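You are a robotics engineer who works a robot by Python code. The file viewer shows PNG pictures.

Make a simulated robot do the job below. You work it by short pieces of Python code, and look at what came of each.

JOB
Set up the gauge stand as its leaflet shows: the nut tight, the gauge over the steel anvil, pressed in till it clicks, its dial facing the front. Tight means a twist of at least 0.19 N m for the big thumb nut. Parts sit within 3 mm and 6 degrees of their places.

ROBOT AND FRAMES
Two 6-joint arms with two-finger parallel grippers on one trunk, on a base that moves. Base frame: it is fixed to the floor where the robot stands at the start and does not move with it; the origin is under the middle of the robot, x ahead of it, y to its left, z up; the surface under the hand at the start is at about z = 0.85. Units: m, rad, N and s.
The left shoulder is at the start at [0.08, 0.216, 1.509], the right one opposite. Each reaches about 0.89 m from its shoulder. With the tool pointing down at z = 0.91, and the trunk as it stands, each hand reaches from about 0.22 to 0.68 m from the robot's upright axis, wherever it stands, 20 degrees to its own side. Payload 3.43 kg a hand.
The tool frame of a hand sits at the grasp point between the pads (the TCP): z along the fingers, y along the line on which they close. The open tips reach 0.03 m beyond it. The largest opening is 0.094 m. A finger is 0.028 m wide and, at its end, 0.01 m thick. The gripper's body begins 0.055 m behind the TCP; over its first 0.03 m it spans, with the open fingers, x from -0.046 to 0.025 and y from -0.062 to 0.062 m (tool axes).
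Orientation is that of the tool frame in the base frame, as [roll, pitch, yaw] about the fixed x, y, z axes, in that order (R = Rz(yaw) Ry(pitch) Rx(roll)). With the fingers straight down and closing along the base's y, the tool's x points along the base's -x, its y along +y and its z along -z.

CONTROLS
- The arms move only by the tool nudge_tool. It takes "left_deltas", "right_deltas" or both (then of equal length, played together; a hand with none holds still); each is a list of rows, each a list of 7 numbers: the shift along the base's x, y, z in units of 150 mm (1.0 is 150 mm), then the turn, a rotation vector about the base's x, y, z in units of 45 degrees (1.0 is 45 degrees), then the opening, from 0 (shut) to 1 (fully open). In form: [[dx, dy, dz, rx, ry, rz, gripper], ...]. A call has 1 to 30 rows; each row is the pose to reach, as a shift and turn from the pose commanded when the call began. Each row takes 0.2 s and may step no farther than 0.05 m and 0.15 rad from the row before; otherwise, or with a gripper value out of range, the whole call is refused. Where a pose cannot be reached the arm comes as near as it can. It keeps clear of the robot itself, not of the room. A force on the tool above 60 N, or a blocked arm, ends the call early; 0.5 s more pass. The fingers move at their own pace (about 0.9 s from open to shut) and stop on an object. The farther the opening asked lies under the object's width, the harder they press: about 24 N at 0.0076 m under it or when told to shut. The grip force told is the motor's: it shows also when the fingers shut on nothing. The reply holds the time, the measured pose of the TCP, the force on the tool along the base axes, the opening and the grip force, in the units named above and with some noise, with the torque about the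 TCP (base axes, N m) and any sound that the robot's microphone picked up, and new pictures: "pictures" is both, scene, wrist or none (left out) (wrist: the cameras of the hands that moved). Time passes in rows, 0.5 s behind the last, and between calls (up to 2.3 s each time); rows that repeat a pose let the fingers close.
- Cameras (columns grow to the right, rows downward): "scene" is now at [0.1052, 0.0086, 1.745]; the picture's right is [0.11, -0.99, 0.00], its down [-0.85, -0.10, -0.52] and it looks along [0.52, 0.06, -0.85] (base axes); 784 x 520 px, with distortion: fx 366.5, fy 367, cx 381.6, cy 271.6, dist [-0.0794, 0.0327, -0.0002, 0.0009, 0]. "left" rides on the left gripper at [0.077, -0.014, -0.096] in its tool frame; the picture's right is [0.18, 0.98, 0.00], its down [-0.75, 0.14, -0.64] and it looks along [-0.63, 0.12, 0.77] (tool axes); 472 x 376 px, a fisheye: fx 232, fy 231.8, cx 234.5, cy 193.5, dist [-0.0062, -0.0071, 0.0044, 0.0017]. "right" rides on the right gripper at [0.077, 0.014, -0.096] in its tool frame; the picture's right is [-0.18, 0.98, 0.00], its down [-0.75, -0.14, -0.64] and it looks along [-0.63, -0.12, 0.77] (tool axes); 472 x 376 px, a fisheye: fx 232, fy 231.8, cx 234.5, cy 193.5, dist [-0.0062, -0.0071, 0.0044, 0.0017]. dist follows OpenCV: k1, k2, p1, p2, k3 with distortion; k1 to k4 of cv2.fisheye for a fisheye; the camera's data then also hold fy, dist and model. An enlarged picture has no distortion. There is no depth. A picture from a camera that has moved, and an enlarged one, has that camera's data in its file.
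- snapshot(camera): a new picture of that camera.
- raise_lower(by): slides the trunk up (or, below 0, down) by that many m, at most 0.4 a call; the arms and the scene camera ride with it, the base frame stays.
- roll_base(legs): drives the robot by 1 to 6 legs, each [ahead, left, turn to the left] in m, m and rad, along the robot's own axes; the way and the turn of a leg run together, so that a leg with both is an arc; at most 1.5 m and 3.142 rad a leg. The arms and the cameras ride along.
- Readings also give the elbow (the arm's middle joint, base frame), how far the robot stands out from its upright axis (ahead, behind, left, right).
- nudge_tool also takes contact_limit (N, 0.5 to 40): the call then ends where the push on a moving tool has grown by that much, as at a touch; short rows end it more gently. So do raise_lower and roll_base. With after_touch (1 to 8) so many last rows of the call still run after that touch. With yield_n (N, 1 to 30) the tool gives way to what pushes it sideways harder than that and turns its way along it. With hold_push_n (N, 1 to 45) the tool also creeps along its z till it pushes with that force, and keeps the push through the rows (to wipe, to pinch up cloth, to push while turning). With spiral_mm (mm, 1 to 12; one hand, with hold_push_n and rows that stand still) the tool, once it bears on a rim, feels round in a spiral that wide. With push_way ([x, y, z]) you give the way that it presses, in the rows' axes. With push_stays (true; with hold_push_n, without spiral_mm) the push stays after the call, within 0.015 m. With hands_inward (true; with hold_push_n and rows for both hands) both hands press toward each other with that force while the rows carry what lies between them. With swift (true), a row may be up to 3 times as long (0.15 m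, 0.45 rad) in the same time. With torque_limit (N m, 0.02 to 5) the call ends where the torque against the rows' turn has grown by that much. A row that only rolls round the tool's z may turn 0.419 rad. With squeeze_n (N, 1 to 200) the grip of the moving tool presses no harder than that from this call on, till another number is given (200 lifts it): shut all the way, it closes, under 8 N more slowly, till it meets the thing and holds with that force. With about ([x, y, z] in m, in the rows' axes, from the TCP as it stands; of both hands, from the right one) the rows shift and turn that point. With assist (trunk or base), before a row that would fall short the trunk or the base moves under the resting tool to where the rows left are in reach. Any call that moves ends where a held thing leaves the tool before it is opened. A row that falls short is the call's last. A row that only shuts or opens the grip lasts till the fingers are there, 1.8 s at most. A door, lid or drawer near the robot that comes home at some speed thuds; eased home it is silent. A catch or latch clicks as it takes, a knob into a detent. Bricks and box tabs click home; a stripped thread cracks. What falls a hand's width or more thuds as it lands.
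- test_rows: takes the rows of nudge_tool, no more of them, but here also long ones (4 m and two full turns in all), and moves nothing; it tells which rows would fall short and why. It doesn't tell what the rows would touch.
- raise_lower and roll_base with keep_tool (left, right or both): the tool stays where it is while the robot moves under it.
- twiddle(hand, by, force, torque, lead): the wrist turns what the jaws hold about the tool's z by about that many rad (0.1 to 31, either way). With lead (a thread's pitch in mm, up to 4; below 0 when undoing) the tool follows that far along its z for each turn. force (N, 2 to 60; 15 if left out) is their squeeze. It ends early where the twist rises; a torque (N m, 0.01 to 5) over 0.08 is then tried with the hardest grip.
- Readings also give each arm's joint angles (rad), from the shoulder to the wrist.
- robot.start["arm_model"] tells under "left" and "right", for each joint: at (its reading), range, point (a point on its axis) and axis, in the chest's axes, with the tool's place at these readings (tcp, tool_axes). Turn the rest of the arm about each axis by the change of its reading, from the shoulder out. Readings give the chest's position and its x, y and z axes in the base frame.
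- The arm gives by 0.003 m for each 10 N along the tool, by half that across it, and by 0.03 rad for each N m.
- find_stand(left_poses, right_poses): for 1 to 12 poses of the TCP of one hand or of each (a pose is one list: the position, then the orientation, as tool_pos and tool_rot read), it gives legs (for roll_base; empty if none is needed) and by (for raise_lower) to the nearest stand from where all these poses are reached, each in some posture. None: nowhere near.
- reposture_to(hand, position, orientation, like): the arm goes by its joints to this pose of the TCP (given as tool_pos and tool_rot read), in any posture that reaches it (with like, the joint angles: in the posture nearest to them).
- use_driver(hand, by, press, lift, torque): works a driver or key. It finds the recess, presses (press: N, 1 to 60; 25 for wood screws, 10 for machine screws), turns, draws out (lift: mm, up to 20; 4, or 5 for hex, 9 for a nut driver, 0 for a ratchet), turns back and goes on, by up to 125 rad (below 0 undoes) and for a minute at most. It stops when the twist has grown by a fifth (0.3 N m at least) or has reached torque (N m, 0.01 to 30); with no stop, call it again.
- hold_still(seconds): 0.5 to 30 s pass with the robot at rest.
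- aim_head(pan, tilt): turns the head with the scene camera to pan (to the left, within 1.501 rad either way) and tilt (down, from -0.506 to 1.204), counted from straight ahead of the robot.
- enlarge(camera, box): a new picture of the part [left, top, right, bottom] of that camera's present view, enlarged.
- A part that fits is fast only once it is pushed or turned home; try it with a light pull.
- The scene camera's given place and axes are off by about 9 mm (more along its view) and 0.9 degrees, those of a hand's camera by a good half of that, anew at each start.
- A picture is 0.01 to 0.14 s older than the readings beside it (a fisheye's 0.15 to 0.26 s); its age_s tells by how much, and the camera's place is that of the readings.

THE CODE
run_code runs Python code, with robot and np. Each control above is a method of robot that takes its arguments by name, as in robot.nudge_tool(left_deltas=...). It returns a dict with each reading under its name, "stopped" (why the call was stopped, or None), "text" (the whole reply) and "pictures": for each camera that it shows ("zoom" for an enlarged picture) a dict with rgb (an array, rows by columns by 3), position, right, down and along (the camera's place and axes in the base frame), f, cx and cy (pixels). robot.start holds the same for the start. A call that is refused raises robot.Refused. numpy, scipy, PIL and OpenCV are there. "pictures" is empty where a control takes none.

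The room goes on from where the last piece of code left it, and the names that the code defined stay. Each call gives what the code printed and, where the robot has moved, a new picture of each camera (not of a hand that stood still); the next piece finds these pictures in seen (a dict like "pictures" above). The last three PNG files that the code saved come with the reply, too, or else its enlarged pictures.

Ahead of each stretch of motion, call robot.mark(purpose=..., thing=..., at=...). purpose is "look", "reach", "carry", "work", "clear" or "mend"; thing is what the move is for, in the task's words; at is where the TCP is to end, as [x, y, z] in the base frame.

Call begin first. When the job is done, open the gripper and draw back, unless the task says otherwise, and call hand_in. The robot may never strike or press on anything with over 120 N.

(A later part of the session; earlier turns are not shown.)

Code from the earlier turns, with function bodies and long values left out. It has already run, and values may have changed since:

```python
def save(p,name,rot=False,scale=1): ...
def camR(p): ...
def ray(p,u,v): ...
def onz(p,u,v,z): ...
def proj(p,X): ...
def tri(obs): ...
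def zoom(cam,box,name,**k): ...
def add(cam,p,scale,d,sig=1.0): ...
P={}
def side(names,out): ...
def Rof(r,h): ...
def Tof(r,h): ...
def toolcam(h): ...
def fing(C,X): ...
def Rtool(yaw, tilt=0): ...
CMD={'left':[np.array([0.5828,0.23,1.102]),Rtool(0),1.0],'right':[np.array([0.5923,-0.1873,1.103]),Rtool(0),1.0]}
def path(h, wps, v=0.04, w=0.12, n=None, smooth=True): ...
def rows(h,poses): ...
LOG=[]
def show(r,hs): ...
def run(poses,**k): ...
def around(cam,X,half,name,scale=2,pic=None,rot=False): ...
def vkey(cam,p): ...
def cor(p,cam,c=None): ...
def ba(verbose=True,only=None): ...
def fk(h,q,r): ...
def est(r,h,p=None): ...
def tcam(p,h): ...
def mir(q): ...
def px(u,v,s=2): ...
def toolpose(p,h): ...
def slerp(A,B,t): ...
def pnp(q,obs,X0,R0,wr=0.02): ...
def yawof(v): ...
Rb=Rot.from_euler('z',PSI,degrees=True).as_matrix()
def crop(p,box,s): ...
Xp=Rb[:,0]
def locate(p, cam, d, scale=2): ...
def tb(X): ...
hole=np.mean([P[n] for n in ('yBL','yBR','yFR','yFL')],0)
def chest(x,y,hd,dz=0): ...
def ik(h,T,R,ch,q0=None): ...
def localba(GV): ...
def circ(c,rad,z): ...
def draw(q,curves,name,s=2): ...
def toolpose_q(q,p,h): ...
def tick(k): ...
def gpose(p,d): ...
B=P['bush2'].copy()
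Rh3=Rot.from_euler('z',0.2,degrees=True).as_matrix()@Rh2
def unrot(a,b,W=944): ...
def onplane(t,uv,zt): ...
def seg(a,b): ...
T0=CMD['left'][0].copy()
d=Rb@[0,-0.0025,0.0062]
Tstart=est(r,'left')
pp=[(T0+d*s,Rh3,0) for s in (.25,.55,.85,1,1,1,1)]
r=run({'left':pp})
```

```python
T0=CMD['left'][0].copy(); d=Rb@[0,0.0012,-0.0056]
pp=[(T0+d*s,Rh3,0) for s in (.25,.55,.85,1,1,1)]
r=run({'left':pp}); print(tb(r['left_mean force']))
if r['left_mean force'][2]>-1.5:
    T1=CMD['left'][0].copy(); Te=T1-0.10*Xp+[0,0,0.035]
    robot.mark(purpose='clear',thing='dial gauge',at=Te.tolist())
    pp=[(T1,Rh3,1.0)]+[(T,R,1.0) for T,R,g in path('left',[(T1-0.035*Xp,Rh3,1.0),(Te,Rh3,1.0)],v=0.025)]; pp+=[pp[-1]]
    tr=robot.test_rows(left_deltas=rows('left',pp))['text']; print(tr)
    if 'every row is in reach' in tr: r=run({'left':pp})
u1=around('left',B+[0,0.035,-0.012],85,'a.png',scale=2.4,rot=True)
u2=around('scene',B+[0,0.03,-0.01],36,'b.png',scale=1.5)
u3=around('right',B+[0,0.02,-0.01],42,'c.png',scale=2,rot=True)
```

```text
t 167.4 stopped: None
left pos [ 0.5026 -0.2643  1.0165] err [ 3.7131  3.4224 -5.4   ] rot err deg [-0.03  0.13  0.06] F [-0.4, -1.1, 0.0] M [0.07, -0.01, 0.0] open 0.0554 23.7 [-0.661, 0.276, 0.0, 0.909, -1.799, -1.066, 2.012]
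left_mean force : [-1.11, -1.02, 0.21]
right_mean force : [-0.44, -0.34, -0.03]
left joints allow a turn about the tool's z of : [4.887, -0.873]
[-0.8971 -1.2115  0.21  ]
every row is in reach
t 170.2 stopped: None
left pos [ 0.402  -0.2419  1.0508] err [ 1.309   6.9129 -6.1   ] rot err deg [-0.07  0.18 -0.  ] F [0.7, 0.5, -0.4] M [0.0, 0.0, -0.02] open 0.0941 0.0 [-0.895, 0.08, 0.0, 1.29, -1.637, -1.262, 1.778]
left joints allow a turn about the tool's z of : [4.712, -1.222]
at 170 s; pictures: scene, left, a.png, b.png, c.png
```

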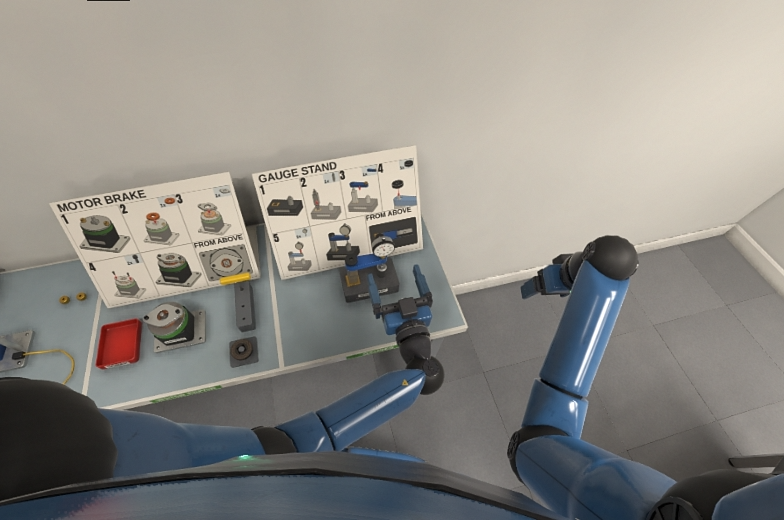

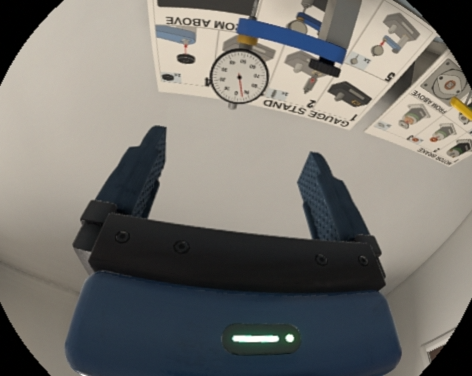

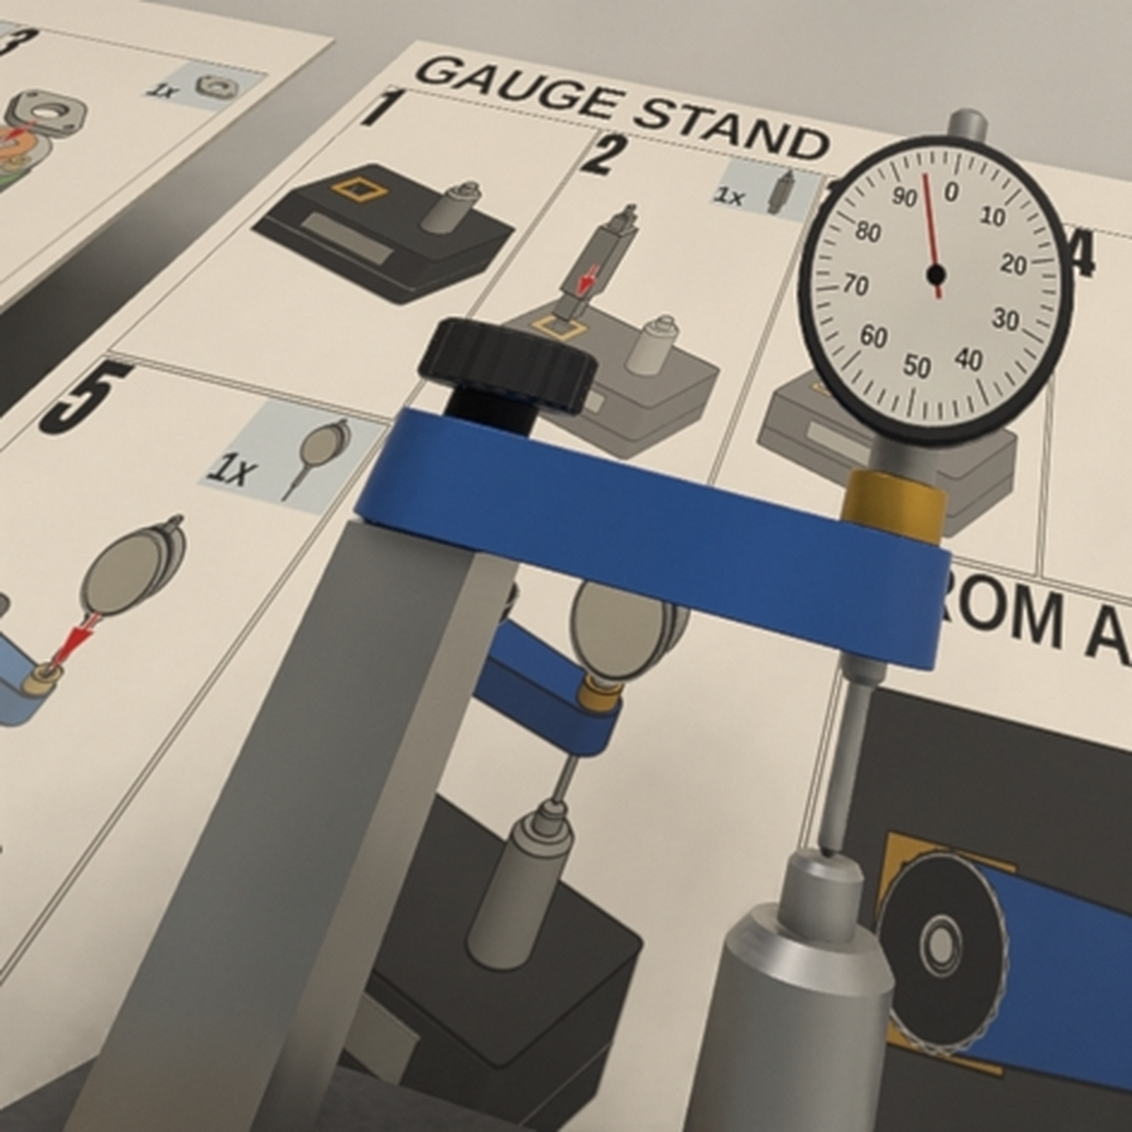

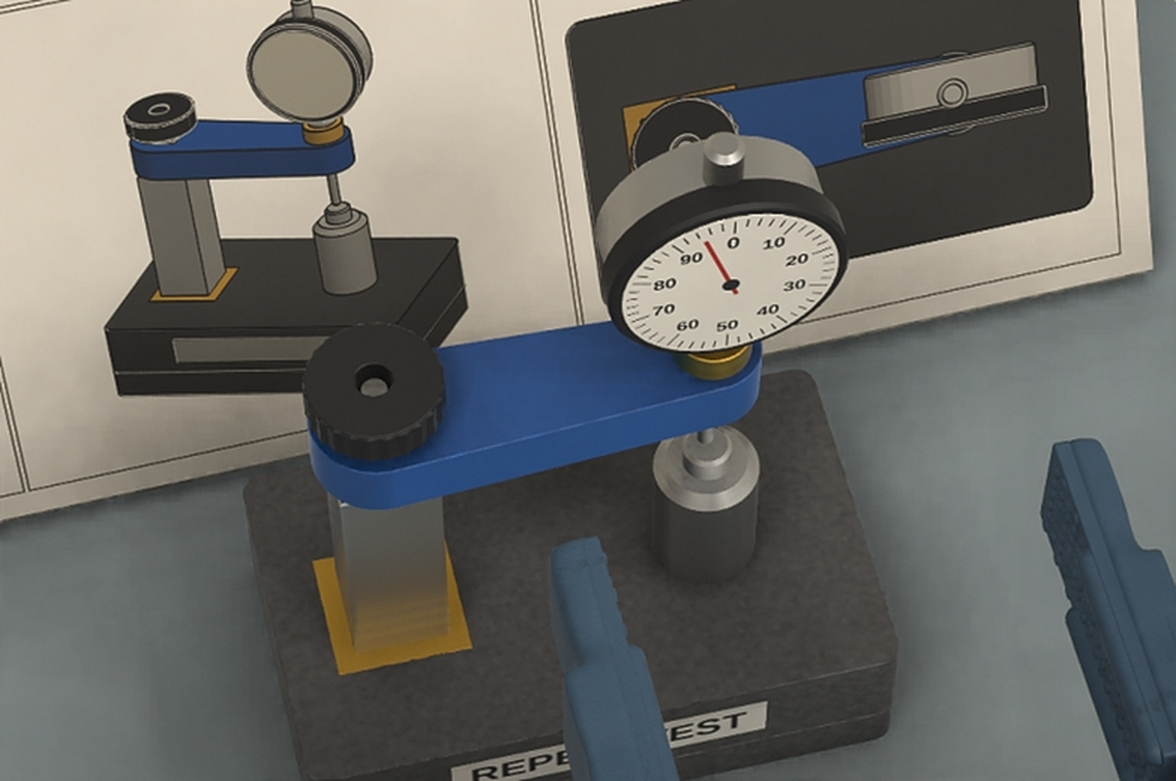

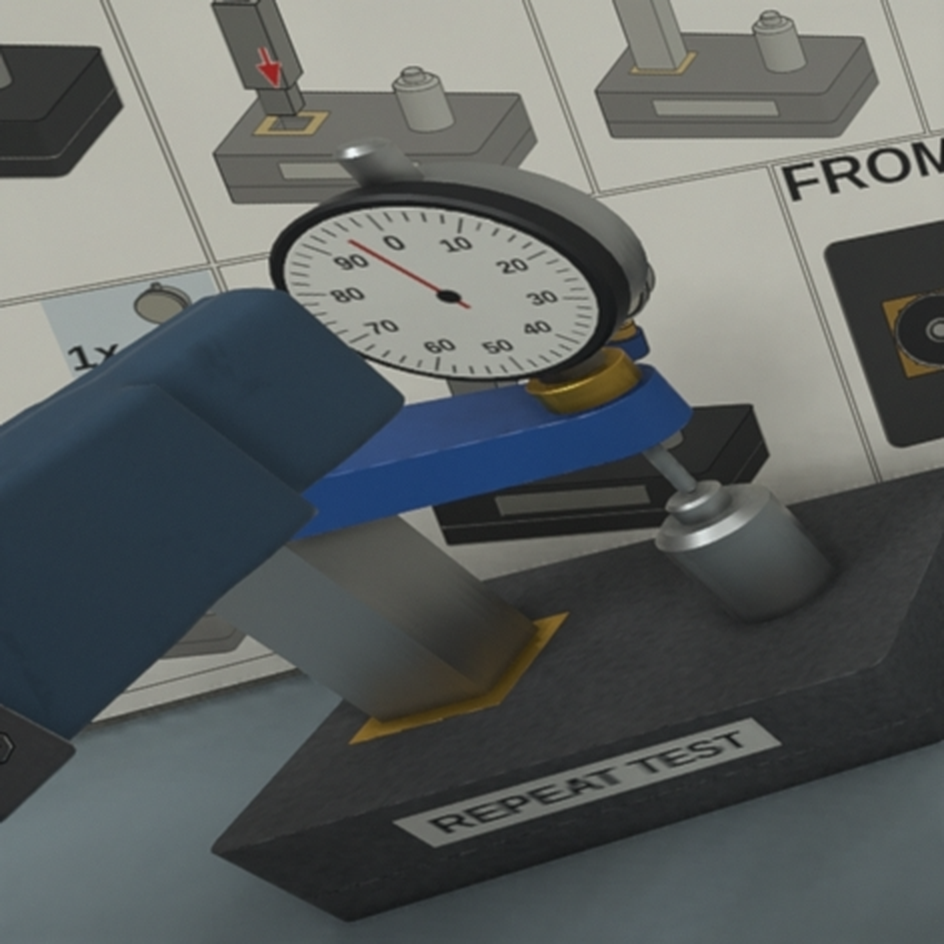

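```python
def ur(d,W): return {n:(W-1-a,W-1-b) for n,(a,b) in d.items()}
GV3=[(u2,'scene',1.5,.003,dict(hub=(731,285),t0=(736,220),t50=(726,346),t20=(833,252),t70=(630,318),anv=(706,444),yFL=(339,674),yFR=(471,648))),
     (u3,'right',2,.002,ur(dict(hub=(449,296),t0=(369,214),t50=(522,371),t20=(552,245),anv=(694,493),yFL=(349,743),yFR=(499,704)),944)),
     (u1,'left',2.4,.003,ur(dict(hub=(936,274),t0=(960,153),t50=(910,413),t20=(1054,258),t70=(816,290),anv=(827,858)),1132))]
FX,FQ=localba(GV3)
print('dial centre - anvil (nominal about -10.7,0,+81.7 mm)',tb(FX['hub']-FX['anv'])*1000)
n=np.cross(FX['t20']-FX['t70'],FX['t0']-FX['t50']); n=tb(n/np.linalg.norm(n)); print('dial normal',n,np.degrees(np.arctan2(n[1],abs(n[0]))),'up',tb(FX['t0']-FX['t50'])/np.linalg.norm(FX['t0']-FX['t50']))
print('base yaw',yawof(FX['yFL']-FX['yFR'])-90,FX['anv'],P['anv'])
hc=(FX['yFL']+FX['yFR'])/2+0.0167*Xp; print('nut - socket',tb(onz(FQ[0],*px(375,379,1.5),hc[2]+0.1004)-hc)*1000)
v1=around('right',hole+[0,0,0.005],12,'a.png',scale=2,rot=True)
v2=zoom('scene',[0,160,480,420],'b.png',scale=1.5)
print([(rr['t'],rr['heard']) for rr,_ in LOG if 'heard' in rr])
```

```text
rms 0.9080914497156851
[[-0.0006 -0.001   0.001  -0.0027  0.0002  0.0012]
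 [ 0.0017  0.0004  0.0001  0.0009 -0.0009 -0.0028]
 [-0.0032  0.0001 -0.0013  0.0005 -0.0002 -0.0004]]
dial centre - anvil (nominal about -10.7,0,+81.7 mm) [-10.4291  -1.0583  80.7537]
dial normal [-0.9991  0.0387  0.017 ] 2.220095484493099 up [ 0.0163 -0.0178  0.9997]
base yaw -11.478179519663243 [ 0.5243 -0.2692  0.9367] [ 0.5243 -0.267   0.9345]
nut - socket [ -0.0726  -0.5317 100.4   ]
[(162.8, 'snap')]
at 170 s; pictures: a.png, b.png
```

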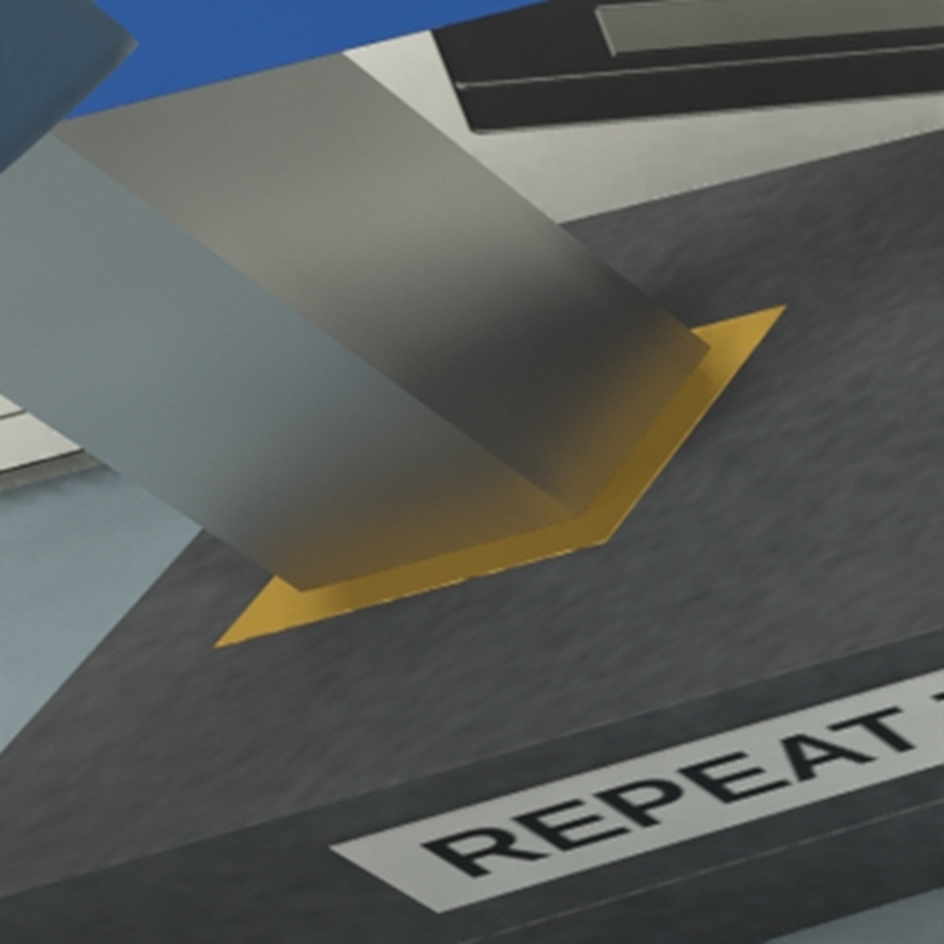

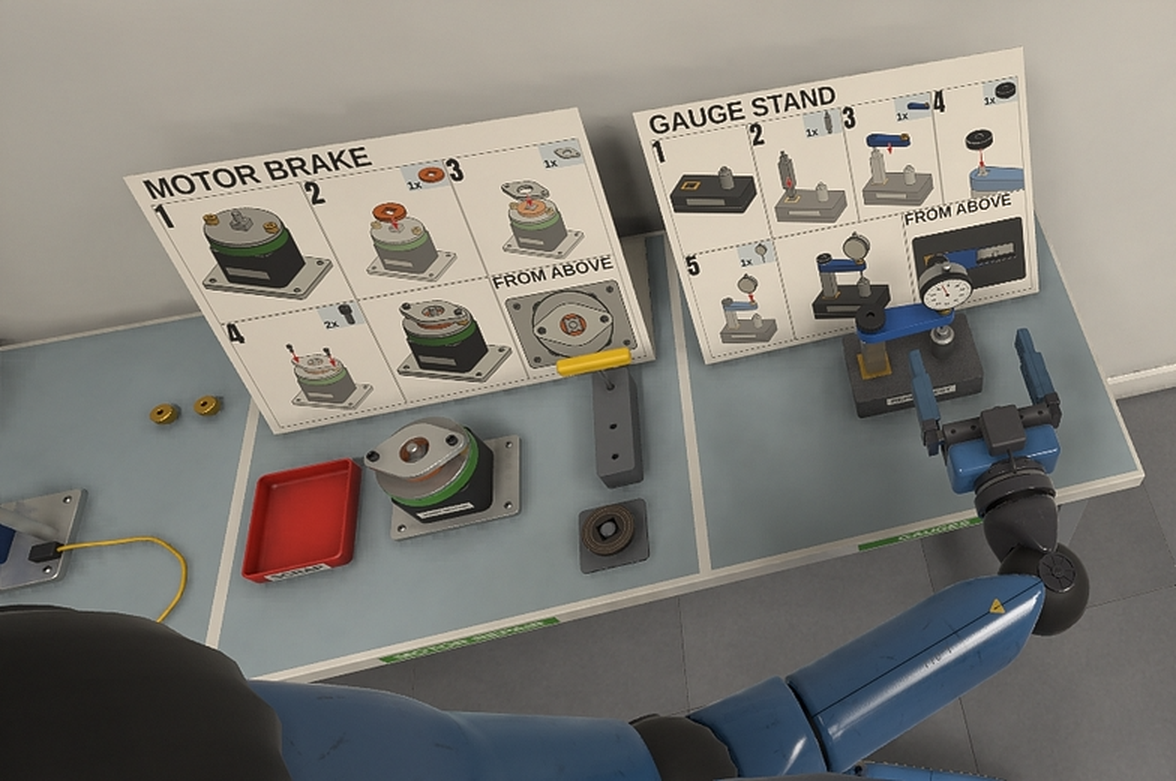

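Request:
hand_in()

```text
Handed in.
```

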